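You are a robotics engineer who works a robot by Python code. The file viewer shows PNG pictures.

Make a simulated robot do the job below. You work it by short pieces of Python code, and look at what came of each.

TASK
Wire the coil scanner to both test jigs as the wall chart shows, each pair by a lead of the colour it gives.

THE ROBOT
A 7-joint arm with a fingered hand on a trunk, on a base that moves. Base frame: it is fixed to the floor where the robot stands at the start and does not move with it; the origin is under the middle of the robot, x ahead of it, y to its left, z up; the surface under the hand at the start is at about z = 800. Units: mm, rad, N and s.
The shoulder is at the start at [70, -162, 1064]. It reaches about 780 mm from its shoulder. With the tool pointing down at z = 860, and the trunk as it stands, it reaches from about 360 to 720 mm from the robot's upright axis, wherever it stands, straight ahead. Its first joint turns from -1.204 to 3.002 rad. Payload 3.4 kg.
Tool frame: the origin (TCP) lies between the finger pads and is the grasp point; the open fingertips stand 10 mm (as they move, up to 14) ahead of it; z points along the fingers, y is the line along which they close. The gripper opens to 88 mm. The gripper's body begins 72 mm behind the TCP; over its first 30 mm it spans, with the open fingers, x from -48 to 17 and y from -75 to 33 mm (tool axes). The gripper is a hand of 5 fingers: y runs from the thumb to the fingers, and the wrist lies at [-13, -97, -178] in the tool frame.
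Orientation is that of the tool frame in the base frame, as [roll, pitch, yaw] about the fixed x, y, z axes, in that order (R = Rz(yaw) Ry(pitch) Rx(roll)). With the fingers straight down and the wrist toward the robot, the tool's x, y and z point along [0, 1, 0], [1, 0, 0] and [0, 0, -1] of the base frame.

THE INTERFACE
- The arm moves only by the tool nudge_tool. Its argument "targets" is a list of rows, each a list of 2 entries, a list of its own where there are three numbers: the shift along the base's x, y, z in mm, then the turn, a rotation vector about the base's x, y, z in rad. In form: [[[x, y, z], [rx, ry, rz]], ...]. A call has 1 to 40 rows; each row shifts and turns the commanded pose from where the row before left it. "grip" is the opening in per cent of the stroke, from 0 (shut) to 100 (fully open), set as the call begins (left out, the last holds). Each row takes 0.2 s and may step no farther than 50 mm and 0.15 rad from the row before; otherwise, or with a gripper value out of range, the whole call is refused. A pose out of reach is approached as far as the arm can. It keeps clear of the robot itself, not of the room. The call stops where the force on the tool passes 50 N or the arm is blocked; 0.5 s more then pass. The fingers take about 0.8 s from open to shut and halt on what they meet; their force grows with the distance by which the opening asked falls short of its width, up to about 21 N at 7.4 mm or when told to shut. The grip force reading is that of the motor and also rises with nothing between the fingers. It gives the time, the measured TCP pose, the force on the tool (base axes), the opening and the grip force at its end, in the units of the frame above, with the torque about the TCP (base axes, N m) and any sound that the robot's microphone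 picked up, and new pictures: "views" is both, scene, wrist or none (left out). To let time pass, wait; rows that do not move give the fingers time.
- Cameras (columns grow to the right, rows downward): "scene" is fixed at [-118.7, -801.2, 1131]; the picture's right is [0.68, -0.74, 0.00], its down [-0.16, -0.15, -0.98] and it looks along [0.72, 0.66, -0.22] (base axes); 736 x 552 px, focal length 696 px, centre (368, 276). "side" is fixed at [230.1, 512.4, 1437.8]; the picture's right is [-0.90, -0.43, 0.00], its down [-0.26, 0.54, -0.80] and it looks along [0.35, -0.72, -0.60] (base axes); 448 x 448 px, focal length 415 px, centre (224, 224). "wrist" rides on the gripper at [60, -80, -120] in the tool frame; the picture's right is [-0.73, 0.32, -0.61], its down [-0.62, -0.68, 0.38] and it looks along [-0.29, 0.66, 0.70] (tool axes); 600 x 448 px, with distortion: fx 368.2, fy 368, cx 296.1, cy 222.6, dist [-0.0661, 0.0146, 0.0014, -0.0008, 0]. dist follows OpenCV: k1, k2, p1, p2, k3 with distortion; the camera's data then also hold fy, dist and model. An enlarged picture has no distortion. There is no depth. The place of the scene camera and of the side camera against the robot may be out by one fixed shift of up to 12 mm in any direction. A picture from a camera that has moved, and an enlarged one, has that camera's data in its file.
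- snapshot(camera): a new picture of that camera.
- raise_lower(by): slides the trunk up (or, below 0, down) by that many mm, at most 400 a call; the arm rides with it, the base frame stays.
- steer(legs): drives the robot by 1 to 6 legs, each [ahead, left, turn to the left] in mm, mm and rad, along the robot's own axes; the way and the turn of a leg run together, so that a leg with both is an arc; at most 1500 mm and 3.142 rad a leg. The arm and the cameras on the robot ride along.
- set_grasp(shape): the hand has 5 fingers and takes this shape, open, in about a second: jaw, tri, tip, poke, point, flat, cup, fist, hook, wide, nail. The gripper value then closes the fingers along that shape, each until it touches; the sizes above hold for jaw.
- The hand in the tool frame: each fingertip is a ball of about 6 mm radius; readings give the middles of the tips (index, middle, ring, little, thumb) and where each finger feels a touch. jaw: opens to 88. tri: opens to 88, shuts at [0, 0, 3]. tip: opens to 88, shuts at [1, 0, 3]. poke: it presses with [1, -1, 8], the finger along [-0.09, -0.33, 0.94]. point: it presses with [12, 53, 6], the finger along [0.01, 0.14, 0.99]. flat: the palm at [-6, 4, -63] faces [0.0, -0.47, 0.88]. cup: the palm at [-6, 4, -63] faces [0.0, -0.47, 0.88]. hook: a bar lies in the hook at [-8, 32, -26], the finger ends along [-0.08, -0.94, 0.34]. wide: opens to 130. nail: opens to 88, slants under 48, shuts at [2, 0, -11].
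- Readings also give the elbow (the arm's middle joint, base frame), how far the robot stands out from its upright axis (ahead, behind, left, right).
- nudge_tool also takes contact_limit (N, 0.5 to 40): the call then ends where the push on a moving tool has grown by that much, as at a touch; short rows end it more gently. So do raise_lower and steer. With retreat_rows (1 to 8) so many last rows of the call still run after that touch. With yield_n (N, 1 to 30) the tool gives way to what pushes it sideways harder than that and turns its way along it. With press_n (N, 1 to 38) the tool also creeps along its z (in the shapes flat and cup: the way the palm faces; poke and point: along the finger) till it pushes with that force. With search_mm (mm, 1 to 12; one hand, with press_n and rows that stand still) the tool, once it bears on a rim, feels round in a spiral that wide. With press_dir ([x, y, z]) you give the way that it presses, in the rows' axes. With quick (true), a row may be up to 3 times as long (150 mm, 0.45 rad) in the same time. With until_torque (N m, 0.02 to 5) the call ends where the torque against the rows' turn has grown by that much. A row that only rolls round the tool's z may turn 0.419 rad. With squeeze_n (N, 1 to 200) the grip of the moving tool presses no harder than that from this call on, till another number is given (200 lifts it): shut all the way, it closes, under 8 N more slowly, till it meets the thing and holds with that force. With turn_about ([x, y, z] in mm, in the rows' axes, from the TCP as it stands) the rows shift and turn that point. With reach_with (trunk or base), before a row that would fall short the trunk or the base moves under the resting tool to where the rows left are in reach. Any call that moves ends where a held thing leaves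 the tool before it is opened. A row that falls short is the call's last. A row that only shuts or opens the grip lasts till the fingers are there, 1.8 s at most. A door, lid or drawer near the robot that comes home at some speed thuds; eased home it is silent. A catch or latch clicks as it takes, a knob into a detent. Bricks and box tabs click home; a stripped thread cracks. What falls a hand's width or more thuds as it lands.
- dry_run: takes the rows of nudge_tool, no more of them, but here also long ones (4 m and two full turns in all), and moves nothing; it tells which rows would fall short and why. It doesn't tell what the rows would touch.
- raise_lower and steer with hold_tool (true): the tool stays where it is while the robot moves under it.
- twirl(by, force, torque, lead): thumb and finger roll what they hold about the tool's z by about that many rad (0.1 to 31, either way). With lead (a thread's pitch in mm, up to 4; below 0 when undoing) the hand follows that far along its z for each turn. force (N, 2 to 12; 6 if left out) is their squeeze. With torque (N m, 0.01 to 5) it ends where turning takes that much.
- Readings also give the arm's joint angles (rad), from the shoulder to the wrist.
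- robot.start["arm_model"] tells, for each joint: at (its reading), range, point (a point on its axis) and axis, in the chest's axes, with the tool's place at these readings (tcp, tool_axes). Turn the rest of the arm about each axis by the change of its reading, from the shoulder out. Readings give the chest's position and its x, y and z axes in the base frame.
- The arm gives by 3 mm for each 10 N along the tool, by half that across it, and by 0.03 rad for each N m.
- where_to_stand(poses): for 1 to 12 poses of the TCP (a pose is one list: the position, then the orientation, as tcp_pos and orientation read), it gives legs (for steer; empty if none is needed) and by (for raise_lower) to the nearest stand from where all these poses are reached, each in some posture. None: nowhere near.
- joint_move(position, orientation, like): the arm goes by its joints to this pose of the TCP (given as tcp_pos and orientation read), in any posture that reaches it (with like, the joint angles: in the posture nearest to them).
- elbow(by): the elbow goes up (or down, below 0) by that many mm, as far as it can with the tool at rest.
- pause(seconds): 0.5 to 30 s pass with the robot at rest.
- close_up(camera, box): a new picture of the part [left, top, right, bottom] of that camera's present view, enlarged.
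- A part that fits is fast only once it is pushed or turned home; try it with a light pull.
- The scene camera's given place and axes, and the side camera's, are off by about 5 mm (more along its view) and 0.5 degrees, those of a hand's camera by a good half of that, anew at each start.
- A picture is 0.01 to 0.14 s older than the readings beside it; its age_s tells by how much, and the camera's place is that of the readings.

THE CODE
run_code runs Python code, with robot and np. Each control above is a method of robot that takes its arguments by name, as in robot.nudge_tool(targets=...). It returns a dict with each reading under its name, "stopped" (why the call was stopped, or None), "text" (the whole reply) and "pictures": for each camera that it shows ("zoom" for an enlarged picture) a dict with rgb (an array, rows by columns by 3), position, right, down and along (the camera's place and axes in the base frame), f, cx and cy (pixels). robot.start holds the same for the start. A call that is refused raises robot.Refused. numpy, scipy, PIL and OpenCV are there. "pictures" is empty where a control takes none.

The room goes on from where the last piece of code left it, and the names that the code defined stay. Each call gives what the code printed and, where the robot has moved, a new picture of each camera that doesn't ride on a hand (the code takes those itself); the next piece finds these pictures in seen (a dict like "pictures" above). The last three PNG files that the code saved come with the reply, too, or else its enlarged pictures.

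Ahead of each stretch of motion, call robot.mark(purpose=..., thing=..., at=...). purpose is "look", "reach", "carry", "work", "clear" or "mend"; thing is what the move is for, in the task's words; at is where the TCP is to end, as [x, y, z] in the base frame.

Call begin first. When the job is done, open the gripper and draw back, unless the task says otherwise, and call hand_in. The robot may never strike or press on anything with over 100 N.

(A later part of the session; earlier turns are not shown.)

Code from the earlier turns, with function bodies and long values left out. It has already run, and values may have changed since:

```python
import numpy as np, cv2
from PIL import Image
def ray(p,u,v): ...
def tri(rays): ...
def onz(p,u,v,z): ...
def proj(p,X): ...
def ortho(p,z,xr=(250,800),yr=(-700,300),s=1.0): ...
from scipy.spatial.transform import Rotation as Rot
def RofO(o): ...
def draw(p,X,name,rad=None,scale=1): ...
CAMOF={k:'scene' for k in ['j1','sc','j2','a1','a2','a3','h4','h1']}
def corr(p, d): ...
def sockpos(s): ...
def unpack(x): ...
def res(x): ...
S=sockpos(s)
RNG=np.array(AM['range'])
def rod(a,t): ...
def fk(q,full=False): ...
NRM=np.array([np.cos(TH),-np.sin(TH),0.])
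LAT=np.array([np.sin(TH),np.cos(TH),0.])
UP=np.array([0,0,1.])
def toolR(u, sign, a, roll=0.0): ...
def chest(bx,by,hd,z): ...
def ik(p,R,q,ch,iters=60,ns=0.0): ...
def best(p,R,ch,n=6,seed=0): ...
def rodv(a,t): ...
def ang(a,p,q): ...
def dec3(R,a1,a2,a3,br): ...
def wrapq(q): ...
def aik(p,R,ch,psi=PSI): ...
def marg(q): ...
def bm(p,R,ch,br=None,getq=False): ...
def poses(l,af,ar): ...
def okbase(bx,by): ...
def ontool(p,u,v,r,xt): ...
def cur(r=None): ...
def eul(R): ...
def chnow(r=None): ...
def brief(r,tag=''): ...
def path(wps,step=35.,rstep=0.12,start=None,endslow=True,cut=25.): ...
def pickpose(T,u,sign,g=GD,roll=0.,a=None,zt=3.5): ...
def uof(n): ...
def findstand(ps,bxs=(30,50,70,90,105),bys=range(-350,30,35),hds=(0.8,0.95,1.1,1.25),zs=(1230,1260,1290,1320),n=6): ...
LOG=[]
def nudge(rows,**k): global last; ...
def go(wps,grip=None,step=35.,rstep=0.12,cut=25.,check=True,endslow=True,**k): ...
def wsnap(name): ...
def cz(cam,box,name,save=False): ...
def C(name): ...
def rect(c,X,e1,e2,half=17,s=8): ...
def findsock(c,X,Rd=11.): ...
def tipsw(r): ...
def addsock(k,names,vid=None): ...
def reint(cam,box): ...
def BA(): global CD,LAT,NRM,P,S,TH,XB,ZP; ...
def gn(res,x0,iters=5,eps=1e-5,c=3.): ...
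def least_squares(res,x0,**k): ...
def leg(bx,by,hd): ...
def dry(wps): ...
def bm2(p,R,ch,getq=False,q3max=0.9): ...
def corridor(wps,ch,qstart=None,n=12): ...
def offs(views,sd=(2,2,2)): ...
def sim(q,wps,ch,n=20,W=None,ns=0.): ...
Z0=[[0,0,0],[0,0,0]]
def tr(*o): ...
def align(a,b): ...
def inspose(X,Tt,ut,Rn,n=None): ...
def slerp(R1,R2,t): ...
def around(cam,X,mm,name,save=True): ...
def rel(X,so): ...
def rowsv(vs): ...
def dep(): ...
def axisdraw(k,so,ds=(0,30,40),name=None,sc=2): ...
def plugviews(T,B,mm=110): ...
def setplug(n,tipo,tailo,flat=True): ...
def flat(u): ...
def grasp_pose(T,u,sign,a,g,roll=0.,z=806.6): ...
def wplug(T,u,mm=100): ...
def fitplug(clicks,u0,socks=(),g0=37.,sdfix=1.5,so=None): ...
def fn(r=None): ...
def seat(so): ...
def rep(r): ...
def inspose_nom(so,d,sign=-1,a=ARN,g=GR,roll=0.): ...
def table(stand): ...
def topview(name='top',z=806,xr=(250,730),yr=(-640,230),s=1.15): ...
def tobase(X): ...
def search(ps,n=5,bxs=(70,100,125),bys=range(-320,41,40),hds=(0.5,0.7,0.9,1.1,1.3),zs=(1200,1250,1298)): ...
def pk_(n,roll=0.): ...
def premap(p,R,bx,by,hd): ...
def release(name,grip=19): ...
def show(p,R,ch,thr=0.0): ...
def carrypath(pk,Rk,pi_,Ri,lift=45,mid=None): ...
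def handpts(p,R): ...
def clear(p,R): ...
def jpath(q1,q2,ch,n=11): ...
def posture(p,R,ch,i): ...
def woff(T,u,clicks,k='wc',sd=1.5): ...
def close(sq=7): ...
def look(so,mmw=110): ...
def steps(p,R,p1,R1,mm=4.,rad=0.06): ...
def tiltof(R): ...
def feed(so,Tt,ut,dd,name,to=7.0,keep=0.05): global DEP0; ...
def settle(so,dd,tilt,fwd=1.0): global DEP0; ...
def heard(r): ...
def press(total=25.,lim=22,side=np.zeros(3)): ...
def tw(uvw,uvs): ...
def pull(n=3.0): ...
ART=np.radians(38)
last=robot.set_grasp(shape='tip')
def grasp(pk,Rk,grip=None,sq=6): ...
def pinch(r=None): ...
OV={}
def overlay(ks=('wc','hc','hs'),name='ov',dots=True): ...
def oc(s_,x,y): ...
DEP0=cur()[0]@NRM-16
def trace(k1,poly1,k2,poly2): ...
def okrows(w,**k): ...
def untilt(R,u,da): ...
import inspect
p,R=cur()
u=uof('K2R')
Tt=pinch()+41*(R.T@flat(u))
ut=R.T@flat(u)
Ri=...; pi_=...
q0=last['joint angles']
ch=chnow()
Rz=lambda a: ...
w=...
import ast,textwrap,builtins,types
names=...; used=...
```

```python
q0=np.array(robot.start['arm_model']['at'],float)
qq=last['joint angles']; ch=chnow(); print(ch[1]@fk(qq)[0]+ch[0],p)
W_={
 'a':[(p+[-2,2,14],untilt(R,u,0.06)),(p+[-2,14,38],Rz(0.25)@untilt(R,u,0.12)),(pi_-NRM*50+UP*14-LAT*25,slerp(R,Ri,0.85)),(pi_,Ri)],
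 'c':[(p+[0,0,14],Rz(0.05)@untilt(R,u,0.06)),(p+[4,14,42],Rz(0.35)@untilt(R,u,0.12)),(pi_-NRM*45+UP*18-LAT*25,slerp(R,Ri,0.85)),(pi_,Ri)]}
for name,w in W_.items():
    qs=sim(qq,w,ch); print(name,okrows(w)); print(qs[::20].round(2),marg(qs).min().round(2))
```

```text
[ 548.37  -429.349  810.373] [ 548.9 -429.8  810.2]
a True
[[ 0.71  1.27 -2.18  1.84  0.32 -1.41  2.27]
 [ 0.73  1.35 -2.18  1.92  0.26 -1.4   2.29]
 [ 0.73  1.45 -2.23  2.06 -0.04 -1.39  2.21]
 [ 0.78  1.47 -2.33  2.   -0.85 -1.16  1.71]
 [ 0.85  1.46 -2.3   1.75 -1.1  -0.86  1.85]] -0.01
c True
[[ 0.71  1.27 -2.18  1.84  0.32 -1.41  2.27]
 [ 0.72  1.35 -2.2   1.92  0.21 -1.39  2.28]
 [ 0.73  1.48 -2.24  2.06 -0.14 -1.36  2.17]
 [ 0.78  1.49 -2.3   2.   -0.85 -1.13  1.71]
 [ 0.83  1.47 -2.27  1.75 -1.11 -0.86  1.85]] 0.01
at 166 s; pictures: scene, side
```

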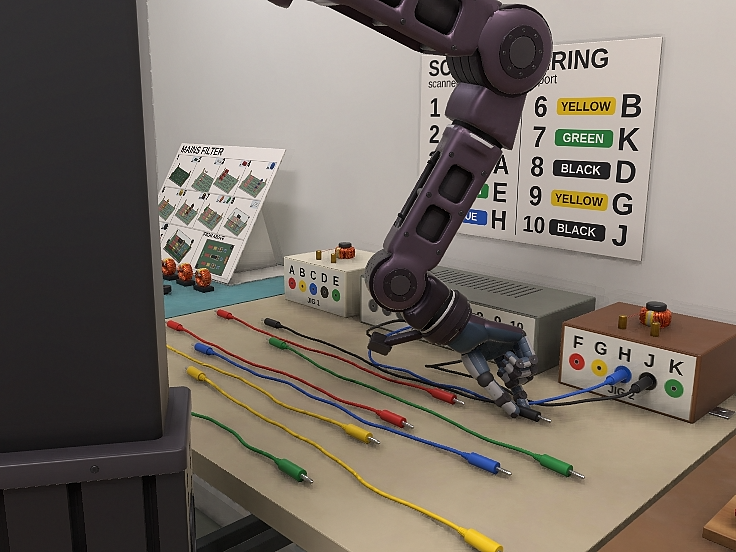

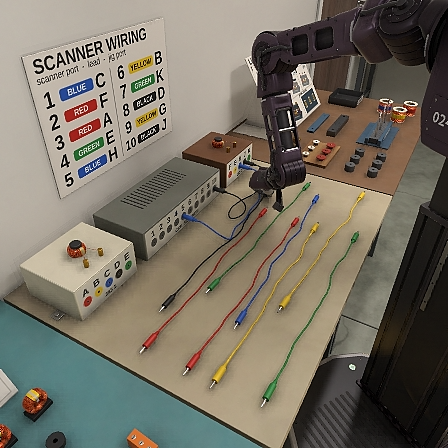

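```python
pi_,Ri=inspose(S['8']-NRM*11,Tt,ut,toolR(NRM,-1,ART))
robot.mark(purpose='carry',thing='black lead plug to scanner port 8',at=pi_.round(1).tolist())
w=[(p+[0,0,14],Rz(0.05)@untilt(R,u,0.06)),(p+[4,14,42],Rz(0.35)@untilt(R,u,0.12)),(pi_-NRM*42+UP*18-LAT*22,slerp(R,Ri,0.85)),(pi_-NRM*12+UP*2,Ri),(pi_,Ri)]
r=go(w,step=24,rstep=0.11,cut=18); rep(r)
look('8'); overlay()
```

```text
go 18 rows; err [-1.5 -1.9 -0.5] [-0.004  0.004 -0.001]  t 170.2 stop None tcp [620.1, -292.5, 840.0] F [-0.1, -0.2, 0.4] gap 0.0 gf 2.9
t 170.2 stop  tcp [620.1, -292.5, 840.0] F [-0.1, -0.2, 0.4] mean None gap 0.0 gf 2.9 []
   tips [1.8, 8.5, 5.0] [-0.9, -10.7, 2.4] touch [[0.8, 5.3, 4.7], None, None, None, [0.1, -6.9, 4.0]] z [834.9 838.7]
wc pred tip/front/rear/tail [[304.0, 254.0], [288.0, 210.0], [251.0, 108.0], [236.0, 68.0]] socket [[321.0, 277.0]]
hc pred tip/front/rear/tail [[409.0, 276.0], [362.0, 292.0], [269.0, 323.0], [238.0, 333.0]] socket [[437.0, 259.0]]
hs pred tip/front/rear/tail [[208.0, 222.0], [242.0, 232.0], [308.0, 253.0], [329.0, 260.0]] socket [[180.0, 214.0]]
wc tip/front/rear/tail in overlay [[252, 308], [232, 254], [188, 130], [169, 79]]
hc tip/front/rear/tail in overlay [[769, 184], [700, 207], [566, 251], [517, 267]]
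hs tip/front/rear/tail in overlay [[983, 183], [1058, 207], [1200, 252], [1250, 268]]
at 170 s; pictures: scene, side, hc.png, hs.png, ov.png
```

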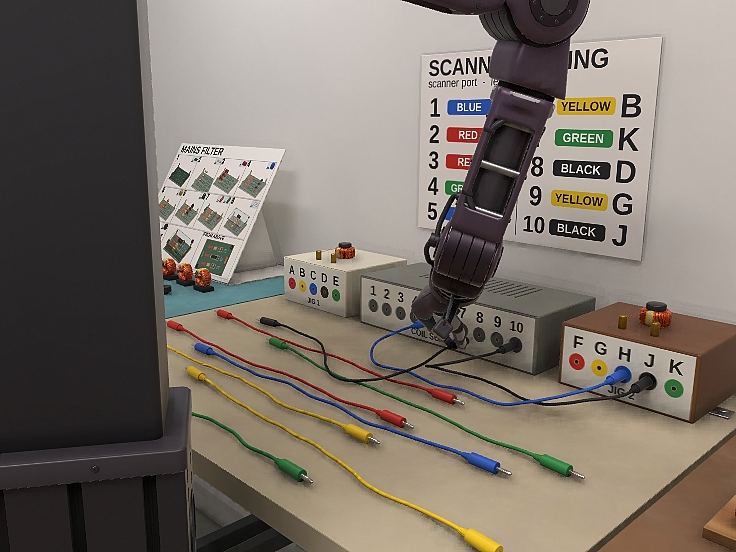

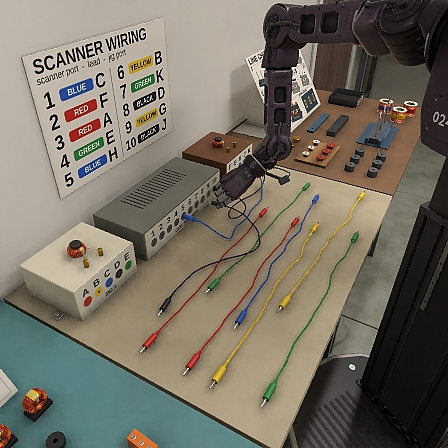

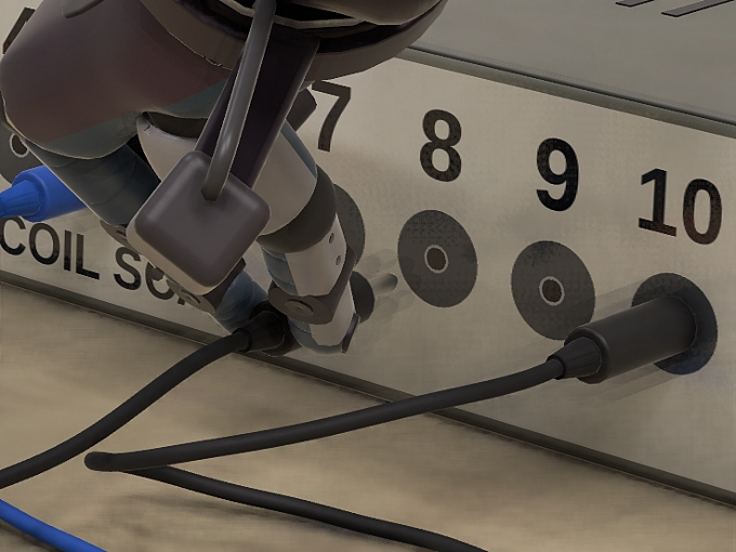

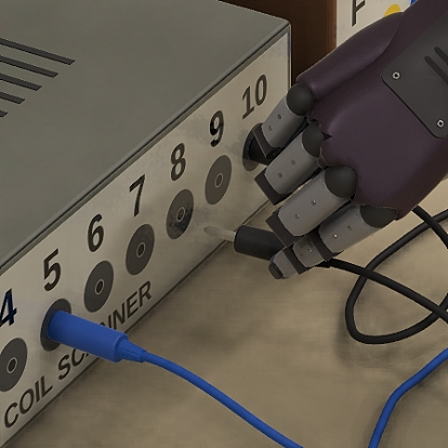

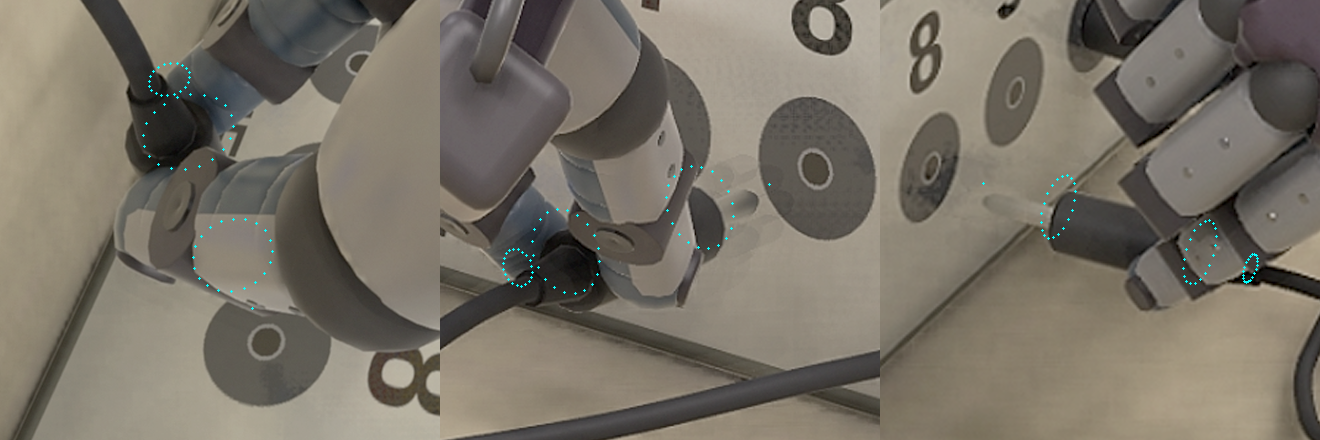

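```python
cl=[oc(56.5,146,90),oc(46,168,136),oc(56.5,533,290),oc(46,575,271),oc(0,757,200),oc(0,984,200),oc(16,1056,221)]
sk=[('wc','8',oc(0,265,342)[2])]
Tt,ut,dd=fitplug(cl,ut,socks=sk,g0=41,so='8'); overlay()
```

```text
tip [-29.    2.6  31.1] axis [-0.774  0.086  0.627] g 40.3 off [1.7 1.7 0.2] res [-0.1  0.1 -0.2  0.2 -0.6 -0.8  0.   0.1 -0.1 -0.1 -0.8 -0.1  0.9 -0.4  1.3 -0.4]
tip rel. hole (in, left, up) [-12.1    1.33  -2.49] sd [0.37 0.35 0.3 ] axis left/up 0.08 -0.011 sd [0.007 0.008]
wc tip/front/rear/tail in overlay [[260, 305], [235, 253], [179, 133], [155, 82]]
hc tip/front/rear/tail in overlay [[766, 178], [699, 205], [567, 256], [520, 275]]
hs tip/front/rear/tail in overlay [[982, 190], [1057, 209], [1201, 246], [1251, 259]]
at 170 s; pictures: ov.png
```

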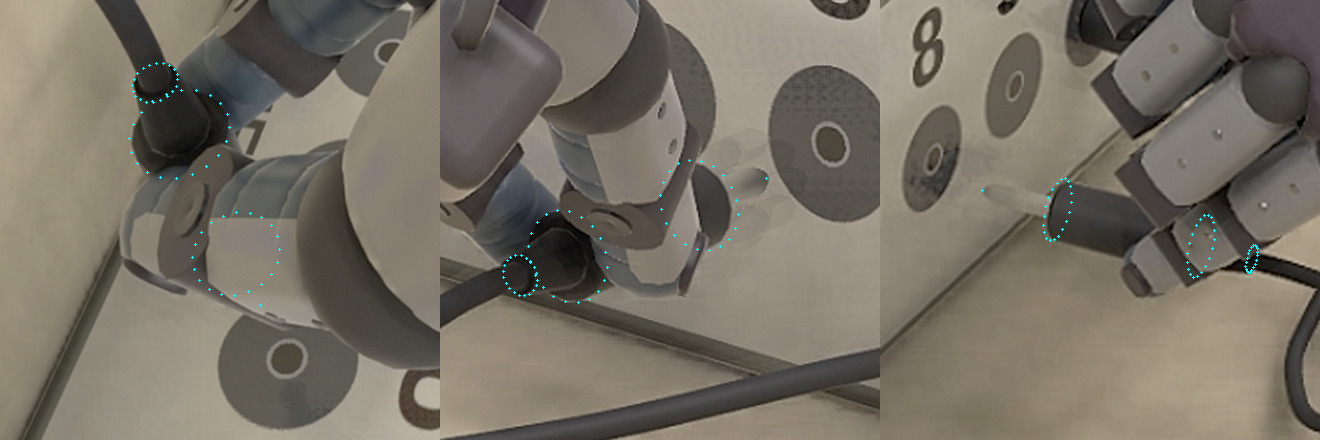

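```python
feed('8',Tt,ut,dd,'black lead plug into scanner port 8',to=10.5)
look('8'); overlay(); seat('8')
p,R=cur(); print('tips rel',[rel(t+dd,'8') for t in tipsw(last)[[0,4]]])
```

```text
t 172.8 stop stopped in row 10: the force on the tool changed by as much  tcp [640.4, -290.2, 840.6] F [0.9, 0.3, -0.1] mean None gap 0.0 gf 3.1 []
   tips [1.8, 8.5, 5.0] [-0.9, -10.7, 2.4] touch [[0.8, 4.5, 5.3], None, None, None, [-0.1, -6.4, 4.0]] z [835.5 839.3]
depth 8.1
wc pred tip/front/rear/tail [[322.0, 289.0], [306.0, 253.0], [268.0, 168.0], [253.0, 135.0]] socket [[324.0, 275.0]]
hc pred tip/front/rear/tail [[456.0, 260.0], [410.0, 276.0], [320.0, 306.0], [290.0, 316.0]] socket [[437.0, 259.0]]
hs pred tip/front/rear/tail [[167.0, 213.0], [200.0, 224.0], [265.0, 244.0], [286.0, 251.0]] socket [[180.0, 214.0]]
wc tip/front/rear/tail in overlay [[258, 305], [235, 253], [181, 132], [158, 81]]
hc tip/front/rear/tail in overlay [[769, 184], [700, 207], [566, 252], [518, 268]]
hs tip/front/rear/tail in overlay [[984, 182], [1058, 206], [1199, 252], [1250, 268]]
tips rel [array([-31.61,  10.92,  -0.57]), array([-32.83,  -8.24,   3.21])]
at 173 s; pictures: scene, side, hs.png, ov.png, seat.png
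```

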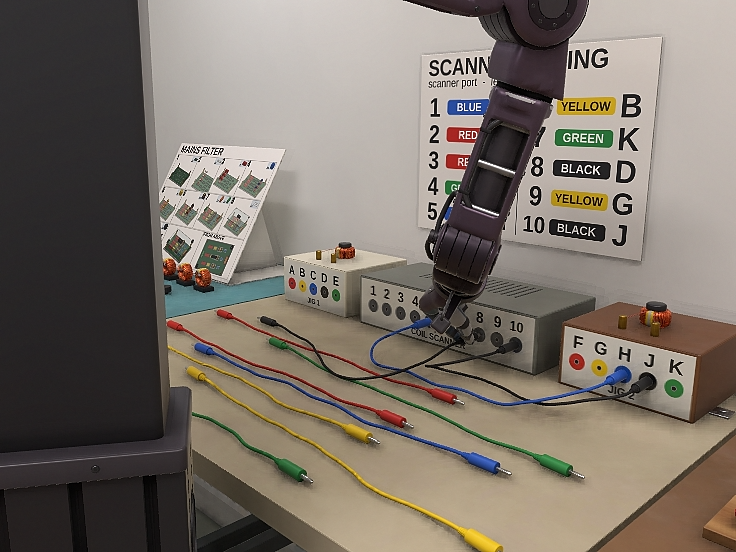

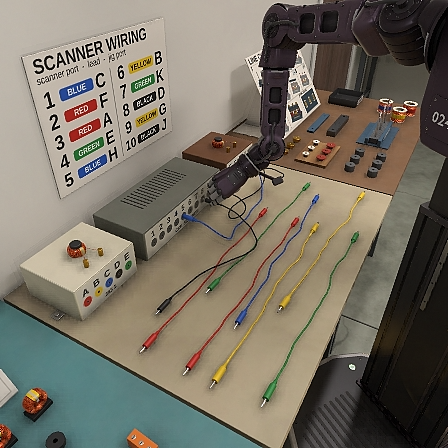

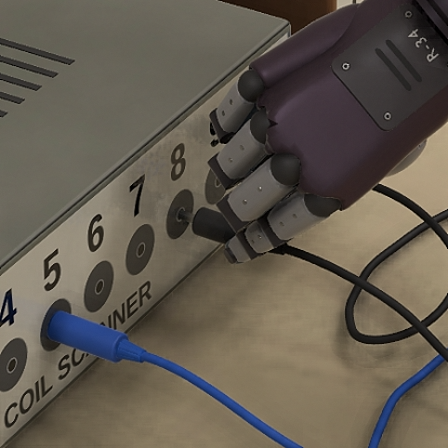

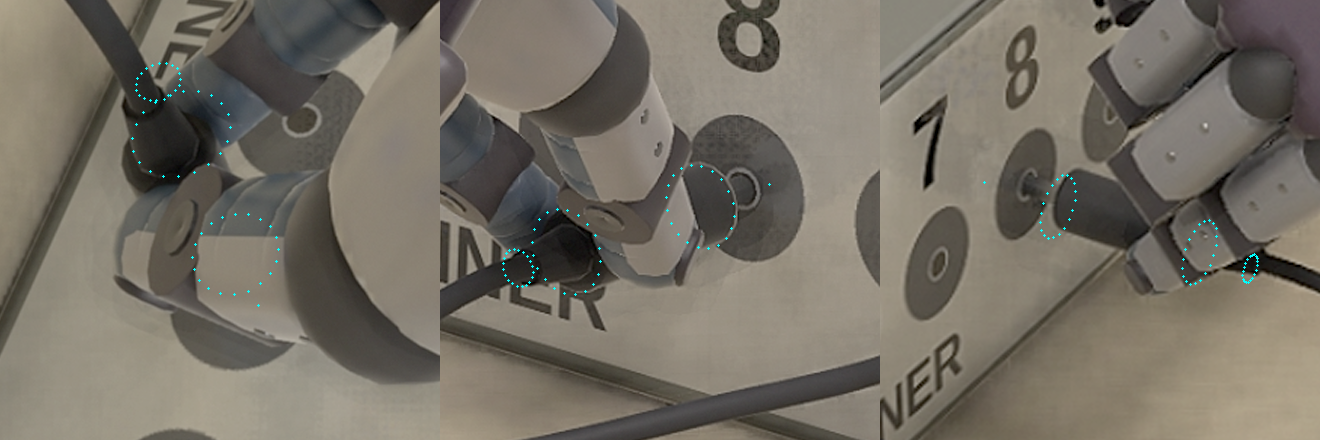

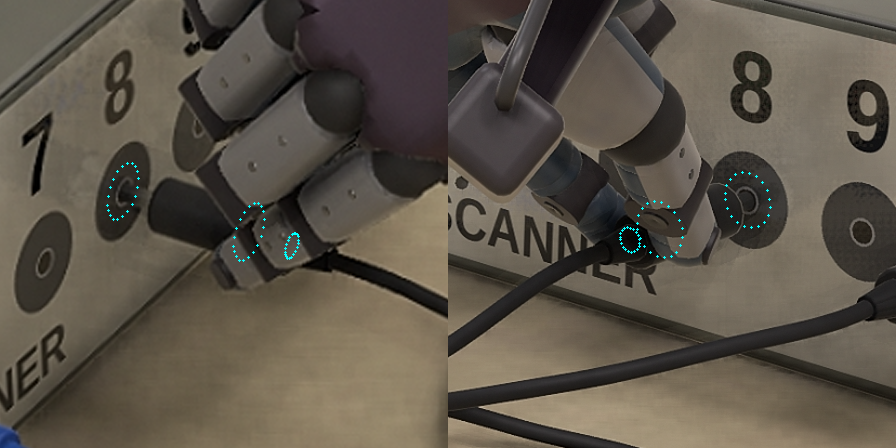

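```python
overlay(dots=False)
cl=[oc(56.5,146,102),oc(46,168,146),oc(56.5,520,279),oc(16,1067,202)]
def fitin(so,clicks,dd,d0=8.):
    """plug with its pin in the hole: depth and tilt"""
    def geo(v):
        uu=NRM+v[1]*LAT+v[2]*UP; uu=uu/np.linalg.norm(uu); return S[so]+v[0]*uu,uu
    def res(v):
        T_,uu=geo(v); return np.r_[np.concatenate([(proj(C(k),T_-s_*uu-(dd if CAMOF[k]=='wrist' else 0))[0]-uv)/1.5 for k,s_,uv in clicks]),v[1:]/0.2]
    o=gn(res,np.array([d0,0,0.]),3,1e-4); T_,uu=geo(o.x)
    print('depth, left, up',o.x.round(3),'res',o.fun.round(1),'shoulder',rel(T_-46*uu,so),'boot',rel(T_-50*uu,so)); return T_,uu
T_,uu=fitin('8',cl,dd)
for l in LOG[-32:]: print(l)
```

```text
wc tip/front/rear/tail in overlay [[258, 305], [235, 253], [181, 132], [158, 81]]
hc tip/front/rear/tail in overlay [[769, 184], [700, 207], [566, 252], [518, 268]]
hs tip/front/rear/tail in overlay [[984, 182], [1058, 206], [1199, 252], [1250, 268]]
depth, left, up [6.842 0.028 0.034] res [-1.6 -2.4  1.1  0.   4.1 -0.9  0.5 -1.1  0.1  0.2] shoulder [-39.12  -1.1   -1.35] boot [-43.12  -1.22  -1.49]
('n', {'grip': 0, 'squeeze_n': 20}, 117.8, [637.8, -529.4, 832.8], [-1.0, -1.7, -0.6])
('n', {'contact_limit': 22}, 119.5, [649.6, -530.6, 832.3], [-10.6, 0.5, 1.8])
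('n', {}, 120.6, [649.1, -530.3, 832.4], [-2.4, -2.0, 2.7])
('n', {'press_n': 3.0, 'press_dir': [-0.9978432459035815, 0.06564188148281914, -0.0]}, 121.8, [649.5, -529.5, 832.3], [2.9, -2.7, 1.0])
('n', {'grip': 19}, 123.1, [647.2, -529.6, 830.9], [-0.2, -0.3, -0.2])
('n', {}, 127.5, [534.0, -527.2, 873.2], [-0.1, 0.9, -1.2])
('n', {'grip': 22}, 130.0, [533.8, -527.9, 829.6], [0.1, 0.0, 0.3])
('n', {}, 131.3, [535.9, -523.4, 810.9], [-0.4, -0.2, 0.1])
('n', {'press_n': 3, 'press_dir': [0, 0, -1]}, 132.1, [536.2, -523.3, 809.9], [-0.3, 0.6, 3.4])
('n', {'grip': 0, 'squeeze_n': 5, 'press_n': 3, 'press_dir': [0, 0, -1]}, 133.3, [535.2, -524.0, 809.8], [0.3, -0.3, 3.0])
('n', {}, 134.9, [536.1, -524.5, 839.4], [-0.7, -0.6, -0.5])
('n', {}, 141.3, [607.8, -497.2, 839.9], [-0.3, -0.3, 0.1])
('n', {'contact_limit': 2.5}, 143.1, [623.1, -502.0, 840.1], [-2.3, 1.1, -0.6])
('n', {'grip': 0, 'squeeze_n': 20}, 143.9, [623.2, -502.0, 840.2], [-1.5, -0.1, 0.5])
('n', {'contact_limit': 22}, 145.5, [635.7, -503.3, 845.5], [-9.9, 1.2, 10.5])
('n', {'grip': 19}, 146.8, [616.0, -502.8, 840.2], [0.5, -0.1, 0.2])
('n', {}, 147.6, [618.6, -499.8, 833.9], [0.0, -0.1, 0.2])
('n', {'grip': 0, 'squeeze_n': 7}, 149.0, [618.5, -499.9, 834.2], [-1.5, 0.5, 0.4])
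('n', {'contact_limit': 24}, 150.2, [626.3, -501.6, 836.2], [-12.8, 1.8, -3.2])
('n', {'contact_limit': 14}, 151.2, [633.2, -501.1, 832.1], [-12.3, 0.7, 0.2])
('n', {}, 152.0, [630.3, -500.8, 833.2], [-1.4, -1.1, 0.3])
('n', {'press_n': 2.5, 'press_dir': [-0.9978432459035815, 0.06564188148281914, -0.0]}, 153.3, [629.8, -500.4, 831.1], [2.2, -2.1, 0.4])
('n', {'grip': 18}, 154.4, [627.9, -498.7, 832.8], [0.3, -0.5, -0.4])
('n', {}, 156.1, [587.3, -488.4, 904.2], [1.0, -0.8, 0.6])
('n', {'grip': 22}, 160.3, [535.5, -453.3, 823.6], [0.6, -0.9, -0.1])
('n', {}, 162.1, [550.1, -437.2, 813.8], [0.3, 0.2, 0.7])
('n', {}, 163.3, [548.8, -429.9, 812.3], [-0.8, -0.5, -0.2])
('n', {'press_n': 3, 'press_dir': [0, 0, -1]}, 164.2, [548.0, -429.8, 810.6], [-0.3, -0.5, 0.1])
('n', {'press_n': 3, 'press_dir': [0, 0, -1]}, 164.9, [547.7, -430.5, 808.3], [0.1, -0.3, 3.7])
('n', {'grip': 0, 'squeeze_n': 5, 'press_n': 3, 'press_dir': [0, 0, -1]}, 166.1, [548.9, -429.8, 810.2], [1.4, 0.2, 3.8])
('n', {}, 170.2, [620.1, -292.5, 840.0], [-0.1, -0.2, 0.4])
('n', {'contact_limit': 2.5}, 172.8, [640.4, -290.2, 840.6], [0.9, 0.3, -0.1])
at 173 s; pictures: ov.png
```

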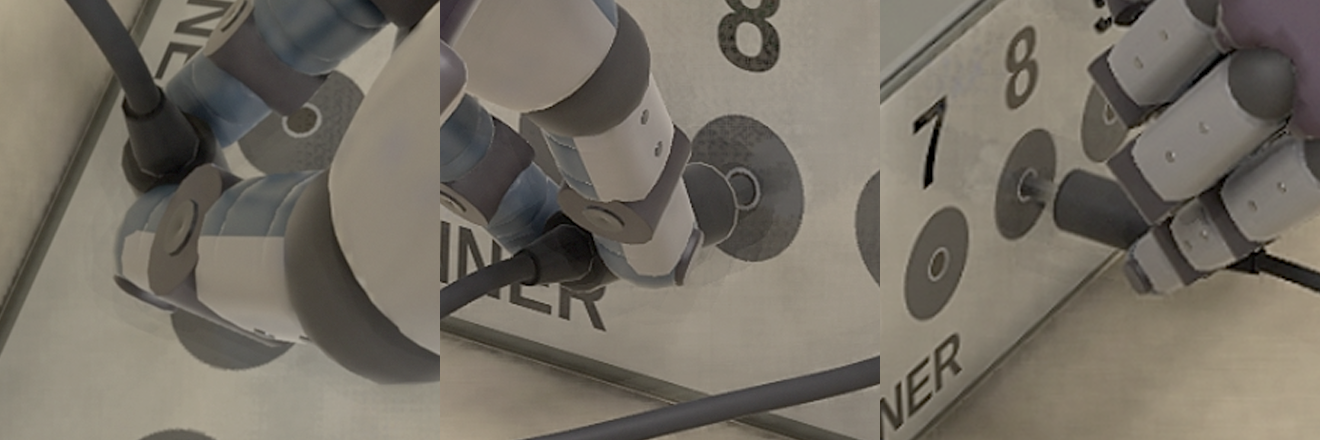

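```python
cl=[oc(56.5,146,102),oc(46,168,146),oc(56.5,522,267),oc(16,1067,202)]
T_,uu=fitin('8',cl,dd)
def behind(so,T_,uu,dd,name,back=5.2,grip=17,a=ART,dz=0.8):
    global DEP0
    p,R=cur(); R1=toolR(NRM,-1,a); G=T_-(46+back)*uu; e=rel(G,so); G=G-0.4*e[1]*LAT-0.4*e[2]*UP+dz*UP-dd
    p1=G-R1@np.array([0.2,0.1,4.0]); robot.mark(purpose='work',thing=name,at=(p1+NRM*12).round(1).tolist())
    r=nudge([Z0]+steps(p,R,p1,R1,5,0.05),grip=grip); rep(r)
    p,R=cur(); print('err',(p-p1).round(1)); e=p1-p; e=e-NRM*min(e@NRM,0)*0
    r=nudge([[(e*0.8).round(2).tolist(),[0,0,0]],Z0,Z0],grip=0,squeeze_n=7); rep(r)
    p,R=cur(); DEP0=p@NRM-rel(T_,so)[0]
    print('tips rel',[rel(t+dd,so) for t in tipsw(last)[[0,4]]],'depth',dep())
behind('8',T_,uu,dd,'black lead plug in scanner port 8')
look('8'); overlay(dots=False)
```

```text
depth, left, up [5.952 0.04  0.014] res [ 0.2 -1.8  2.4  0.2  3.   2.4  1.9 -1.1  0.2  0.1] shoulder [-40.01  -1.6   -0.56] boot [-44.01  -1.76  -0.62]
t 174.8 stop  tcp [625.0, -293.7, 839.9] F [0.4, -0.3, 0.3] mean None gap 15.6 gf 0.0 []
   tips [1.5, 13.7, 3.6] [-0.4, -14.3, 1.9] touch None z [836.1 838.7]
err [-1.8 -0.6  0.1]
t 175.8 stop  tcp [625.1, -292.5, 841.2] F [0.1, 0.6, 0.8] mean [-0.44, 0.17, 0.52] gap 0.1 gf 5.1 []
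   tips [1.4, 3.0, 3.0] [-1.0, -5.7, 3.1] touch [[3.2, 1.1, 7.5], None, None, None, [2.3, -1.8, 7.1]] z [838.  839.4]
tips rel [array([-48.47,   2.32,   1.85]), array([-46.48,  -6.37,   3.26])] depth 6.0
wc pred tip/front/rear/tail [[316.0, 246.0], [299.0, 207.0], [258.0, 115.0], [242.0, 78.0]] socket [[332.0, 272.0]]
hc pred tip/front/rear/tail [[410.0, 274.0], [369.0, 291.0], [288.0, 323.0], [261.0, 334.0]] socket [[437.0, 259.0]]
hs pred tip/front/rear/tail [[198.0, 224.0], [233.0, 232.0], [302.0, 249.0], [324.0, 255.0]] socket [[180.0, 214.0]]
wc tip/front/rear/tail in overlay [[258, 305], [234, 253], [181, 132], [159, 81]]
hc tip/front/rear/tail in overlay [[766, 178], [699, 205], [568, 256], [520, 275]]
hs tip/front/rear/tail in overlay [[982, 191], [1057, 210], [1201, 245], [1251, 257]]
at 179 s; pictures: scene, side, hc.png, hs.png, ov.png
```

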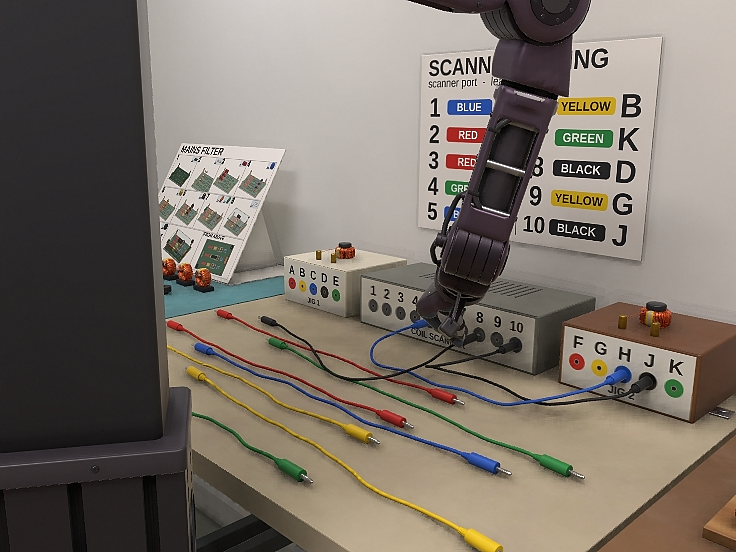

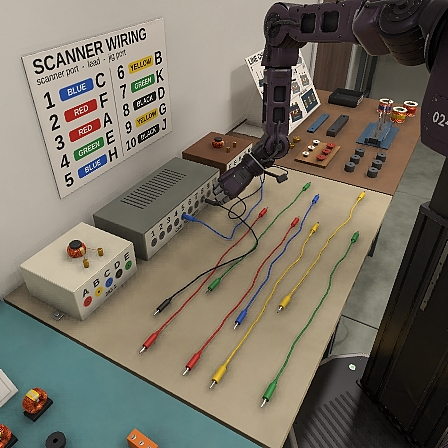

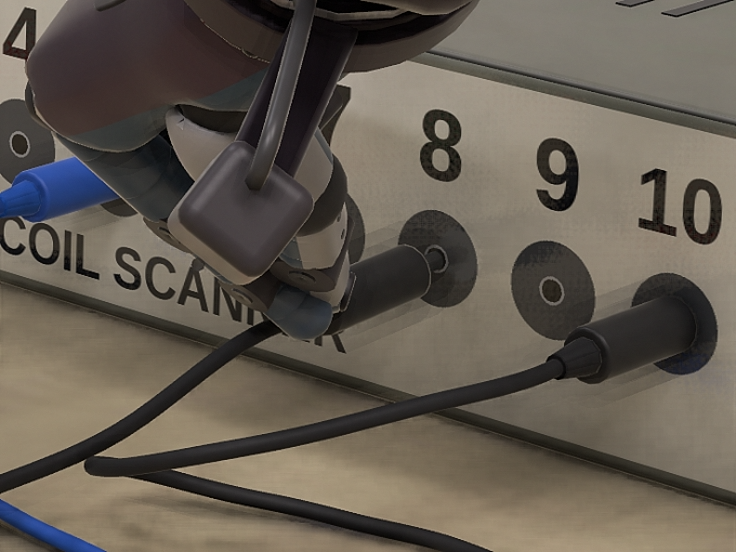

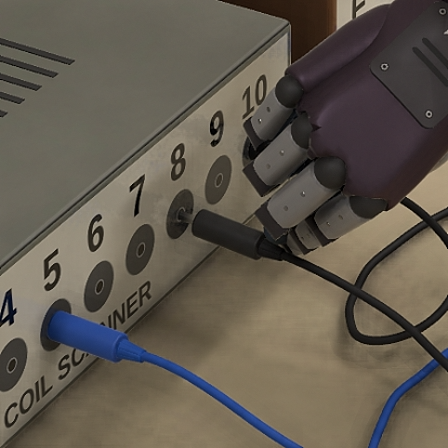

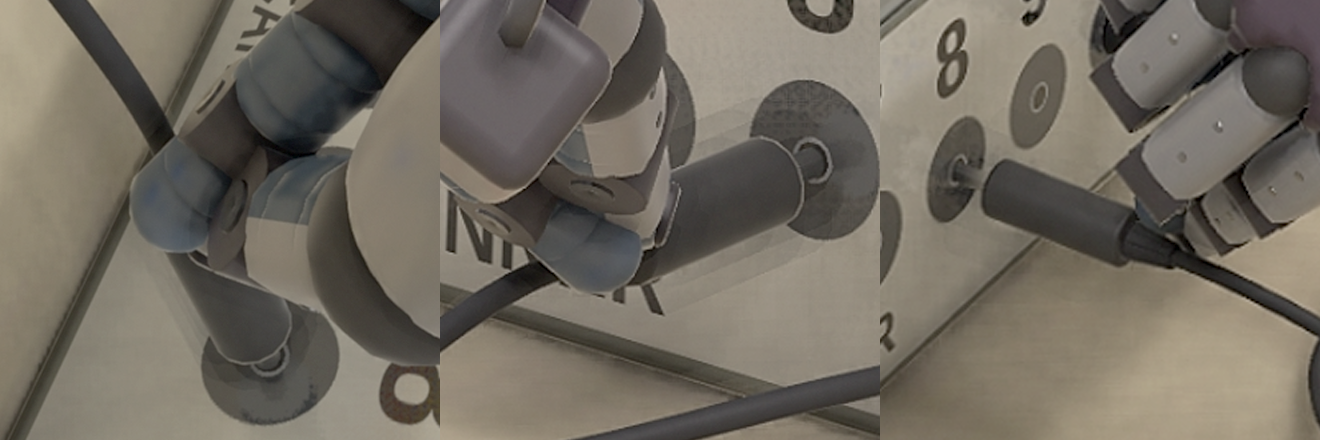

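```python
around('side',S['8']-30*NRM,110,'hs',False); around('scene',S['8']-30*NRM,90,'hc',False)
def plugdraw(T_,uu,ks=('hc','hs'),name='pd',dots=True):
    out=[]
    e1=np.cross(uu,UP);e1/=np.linalg.norm(e1);e2=np.cross(uu,e1); a_=np.linspace(0,2*np.pi,20,endpoint=False)
    pts=np.vstack([T_[None]]+[T_-s_*uu+r_*(np.cos(a_)[:,None]*e1+np.sin(a_)[:,None]*e2) for s_,r_ in ((16,6),(46,6),(56.5,2.6))])
    for i,k in enumerate(ks):
        c=C(k); o=dd if CAMOF[k]=='wrist' else 0
        uv=proj(c,pts-o); ctr=proj(c,T_-o-28*uu)[0]; half=max(np.abs(uv-ctr).max()*1.3,70); sc=220/half
        M_=np.array([[sc,0,220-sc*(ctr[0]-0.5)],[0,sc,220-sc*(ctr[1]-0.5)]]); im=cv2.warpAffine(c['rgb'],M_,(440,440),flags=cv2.INTER_CUBIC)
        im=np.ascontiguousarray(np.clip((im/255.)**0.6*255,0,255).astype(np.uint8))
        if dots:
            for q_ in (uv-ctr)*sc+220: cv2.circle(im,(int(round(q_[0])),int(round(q_[1]))),1,(0,255,255),-1)
        out.append(im); OV[i]=(k,ctr,sc)
        print(k,((proj(c,[T_-o-s_*uu for s_ in (0,16,46,56.5)])-ctr)*sc+220+[440*i,0]).round(0).astype(int).tolist())
    Image.fromarray(np.hstack(out)).save(name+'.png')
plugdraw(T_,uu)
```

```text
hc [[362, 164], [281, 196], [126, 257], [70, 280]]
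hs [[504, 172], [593, 199], [762, 251], [821, 269]]
at 179 s; pictures: pd.png
```

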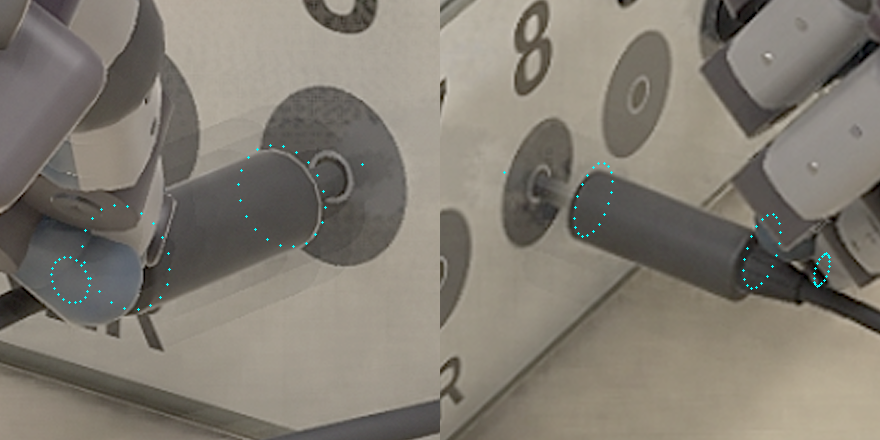

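```python
cl=[oc(16,281,198),oc(16,590,204),oc(46,750,265),oc(56.5,803,288)]
T_,uu=fitin('8',cl,dd); plugdraw(T_,uu)
```

```text
depth, left, up [ 6.593 -0.028  0.051] res [-0.3 -0.7 -0.7 -0.5 -0.2  0.3  0.9  0.2 -0.1  0.3] shoulder [-39.34   1.09  -2.  ] boot [-43.33   1.2   -2.21]
hc [[364, 163], [283, 195], [124, 258], [67, 280]]
hs [[506, 159], [594, 194], [761, 260], [820, 283]]
at 179 s; pictures: pd.png
```

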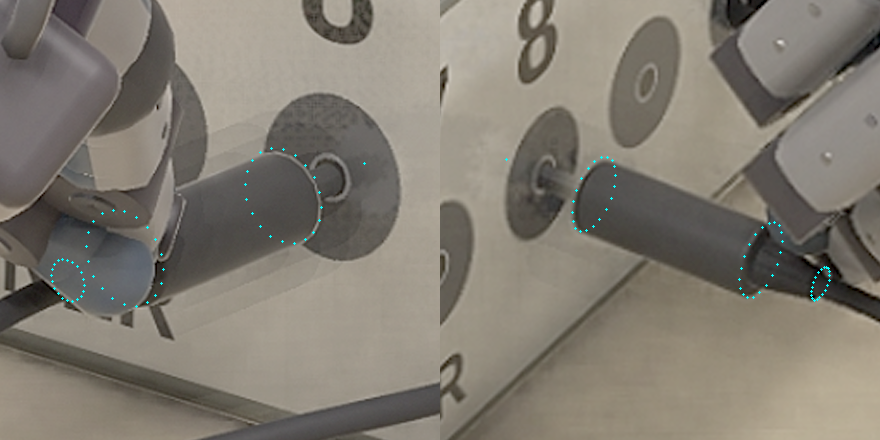

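```python
p,R=cur(); R1=toolR(NRM,-1,ART); G=S['8']-44.2*NRM+0.8*LAT-2.6*UP-dd; p1=G-R1@np.array([0.4,-0.3,3.3])
robot.mark(purpose='mend',thing='black lead plug in scanner port 8',at=p1.round(1).tolist())
print(p1-p)
r=nudge([Z0,Z0]+steps(p,R,p1,R1,3,0.05),grip=17); rep(r)
p,R=cur(); print('err',(p-p1).round(1),'tips rel',[rel(t+dd,'8') for t in tipsw(last)[[0,4]]])
around('side',S['8']-30*NRM,110,'hs',False); around('scene',S['8']-30*NRM,90,'hc',False); around('wrist',S['8']-30*NRM,100,'wc',False); plugdraw(T_,uu,('wc','hc','hs'))
```

```text
[ 3.399  1.558 -4.831]
t 181.1 stop  tcp [625.7, -295.9, 839.7] F [-8.9, -7.8, 10.7] mean None gap 12.9 gf 0.1 []
   tips [0.5, 8.8, 2.2] [-0.6, -14.6, 2.5] touch [[1.6, 11.7, 8.0], None, None, None, None] z [837.7 838.1]
err [-2.8 -5.   3.3] tips rel [array([-47.4 ,   4.77,   1.54]), array([-46.41, -18.64,   1.98])]
wc [[268, 341], [242, 275], [184, 128], [160, 68]]
hc [[804, 163], [723, 195], [564, 258], [507, 280]]
hs [[946, 159], [1034, 194], [1201, 260], [1260, 283]]
at 181 s; pictures: scene, side, pd.png
```

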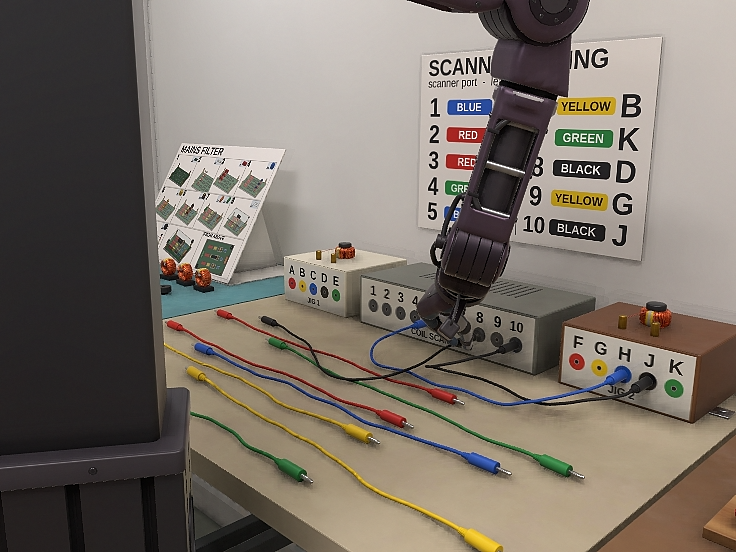

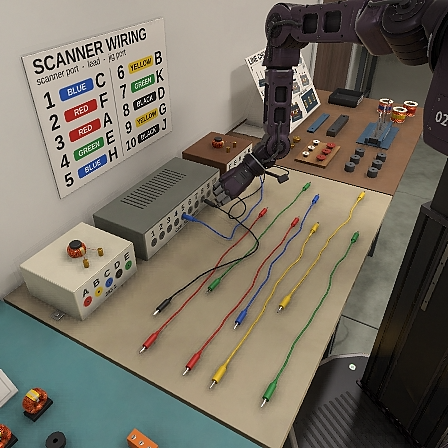

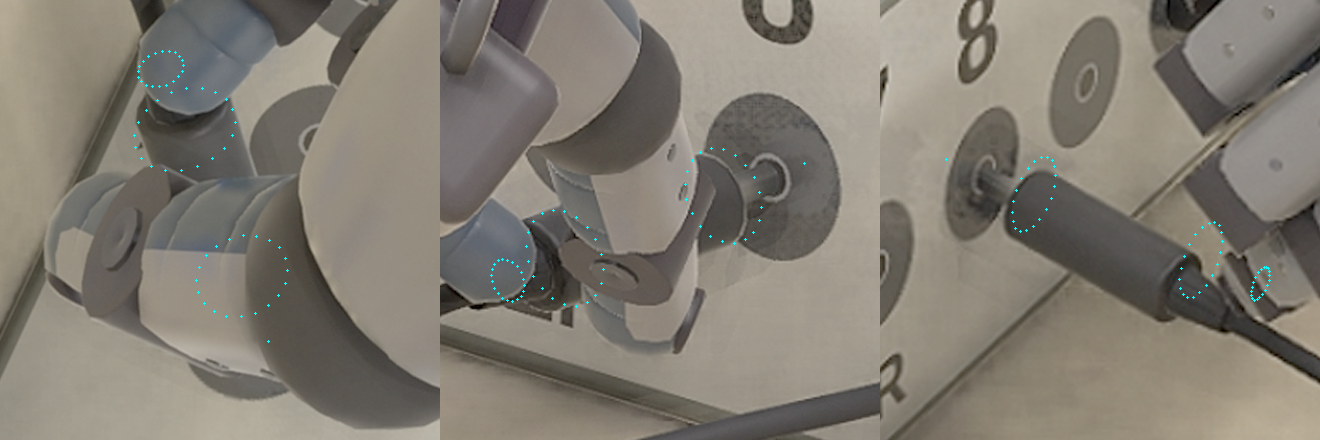

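```python
p,R=cur(); robot.mark(purpose='mend',thing='black lead plug in scanner port 8',at=(p+[-1,0,7]).round(1).tolist())
r=nudge(rowsv([[-1.5,-1.5,4],[-1,0,3],[0,0.5,2.5]])); rep(r)
p,R=cur(); print('tips rel',[rel(t+dd,'8') for t in tipsw(last)[[0,4]]])
def shots(so,T_,uu,dots=True):
    around('side',S[so]-30*NRM,110,'hs',False); around('scene',S[so]-30*NRM,90,'hc',False); around('wrist',S[so]-30*NRM,100,'wc',False); plugdraw(T_,uu,('wc','hc','hs'),dots=dots)
shots('8',T_,uu)
```

```text
t 182.4 stop  tcp [626.2, -292.9, 844.9] F [0.4, 0.2, 0.4] mean None gap 17.0 gf 0.2 []
   tips [0.4, 17.3, 3.8] [-0.6, -14.6, 2.5] touch None z [841.7 843.3]
tips rel [array([-45.99,  16.3 ,   5.58]), array([-46.11, -15.61,   7.15])]
wc [[273, 341], [244, 275], [180, 128], [154, 68]]
hc [[804, 163], [723, 195], [564, 258], [507, 280]]
hs [[946, 159], [1034, 194], [1201, 260], [1260, 283]]
at 182 s; pictures: scene, side, pd.png
```

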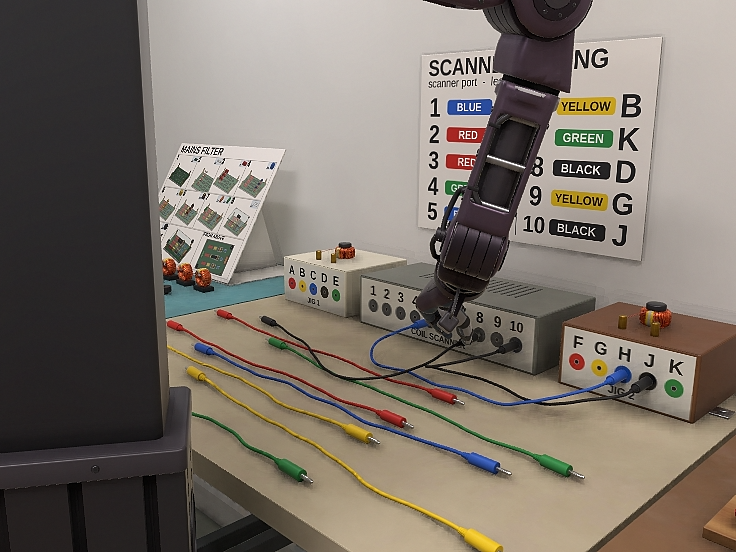

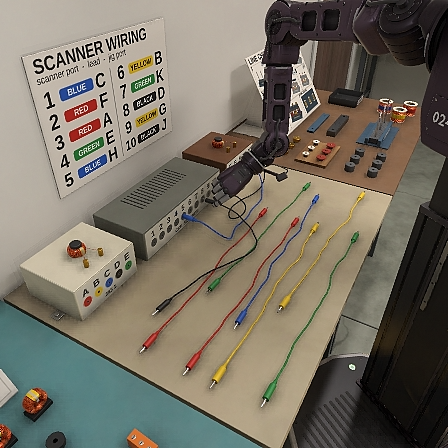

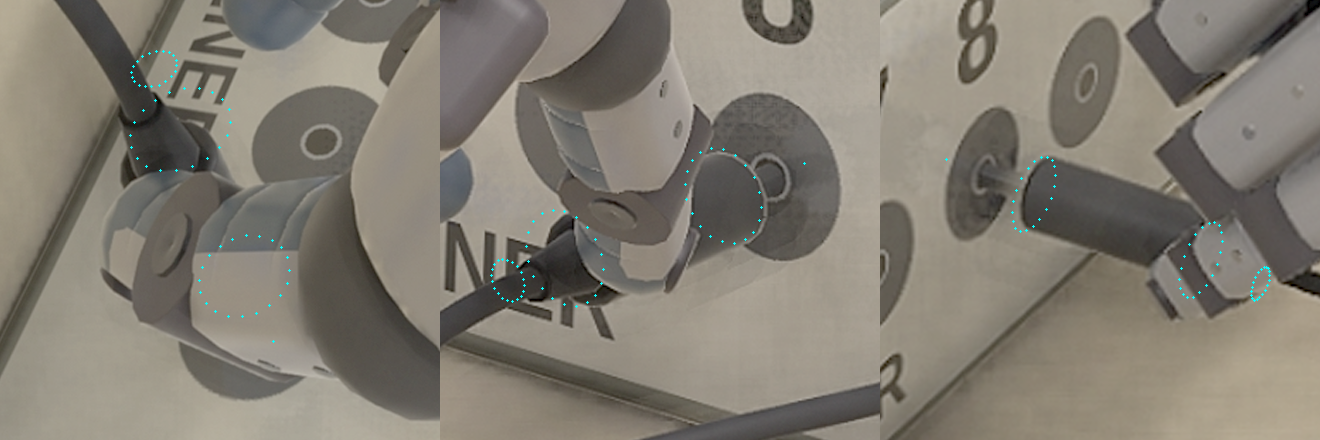

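```python
cl=[oc(56.5,140,108),oc(46,168,156),oc(56.5,527,283),oc(16,727,196),oc(16,1041,194)]
T_,uu=fitin('8',cl,dd); plugdraw(T_,uu,('wc','hc','hs'))
```

```text
depth, left, up [5.826 0.079 0.033] res [ 0.1 -1.6  0.9 -0.   4.8  0.7 -0.5  0.6  0.1 -0.7  0.4  0.2] shoulder [-40.03  -3.18  -1.34] boot [-44.01  -3.49  -1.47]
wc [[285, 333], [250, 272], [169, 132], [136, 74]]
hc [[800, 154], [721, 192], [567, 264], [511, 290]]
hs [[943, 174], [1033, 200], [1202, 250], [1262, 268]]
at 182 s; pictures: pd.png
```

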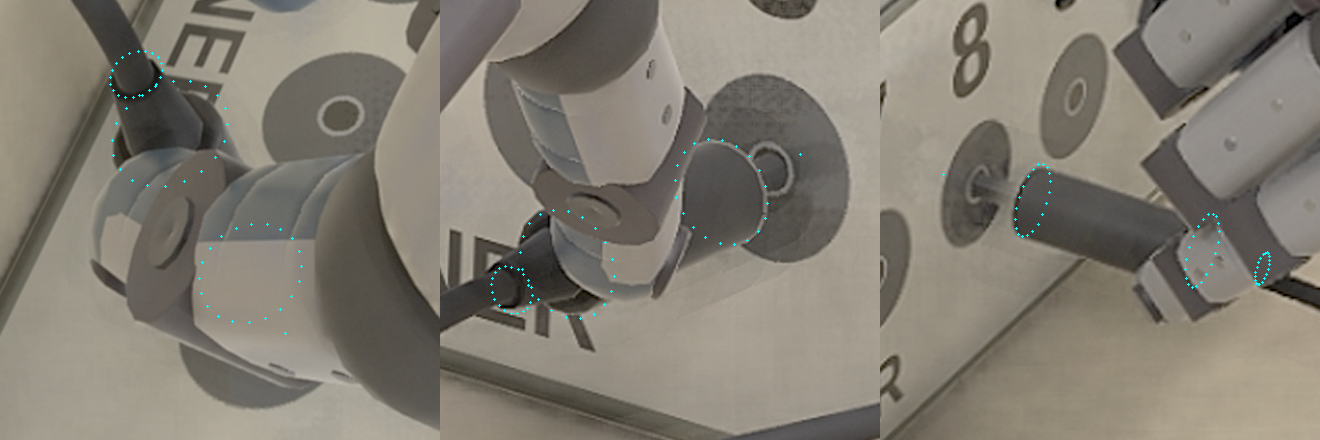

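```python
p,R=cur(); R1=toolR(NRM,-1,ART); tm=np.array(last['fingertips'])[[0,4]].mean(0); G=S['8']-44.8*NRM-2.0*LAT-2.6*UP-dd; p1=G-R1@np.array([0.2,-0.3,3.3])
print(p1-p)
robot.mark(purpose='mend',thing='black lead plug in scanner port 8',at=p1.round(1).tolist())
r=nudge(steps(p,R,p1,R1,3.2,0.05),contact_limit=3); rep(r)
p,R=cur(); print('err',(p-p1).round(1),'tips rel',[rel(t+dd,'8') for t in tipsw(last)[[0,4]]])
shots('8',T_,uu)
```

```text
[ 1.359 -0.786 -8.654]
t 183.4 stop  tcp [629.2, -293.1, 835.4] F [0.0, 0.2, 0.6] mean None gap 16.0 gf 0.0 []
   tips [0.3, 12.5, 2.6] [-0.6, -14.6, 2.5] touch None z [833.2 833.8]
err [ 1.6  0.6 -0.8] tips rel [array([-43.67,  11.49,  -2.93]), array([-43.11, -15.61,  -2.35])]
wc [[279, 333], [247, 271], [174, 132], [144, 74]]
hc [[800, 154], [721, 192], [567, 264], [511, 290]]
hs [[943, 174], [1033, 200], [1202, 250], [1262, 268]]
at 183 s; pictures: scene, side, pd.png
```

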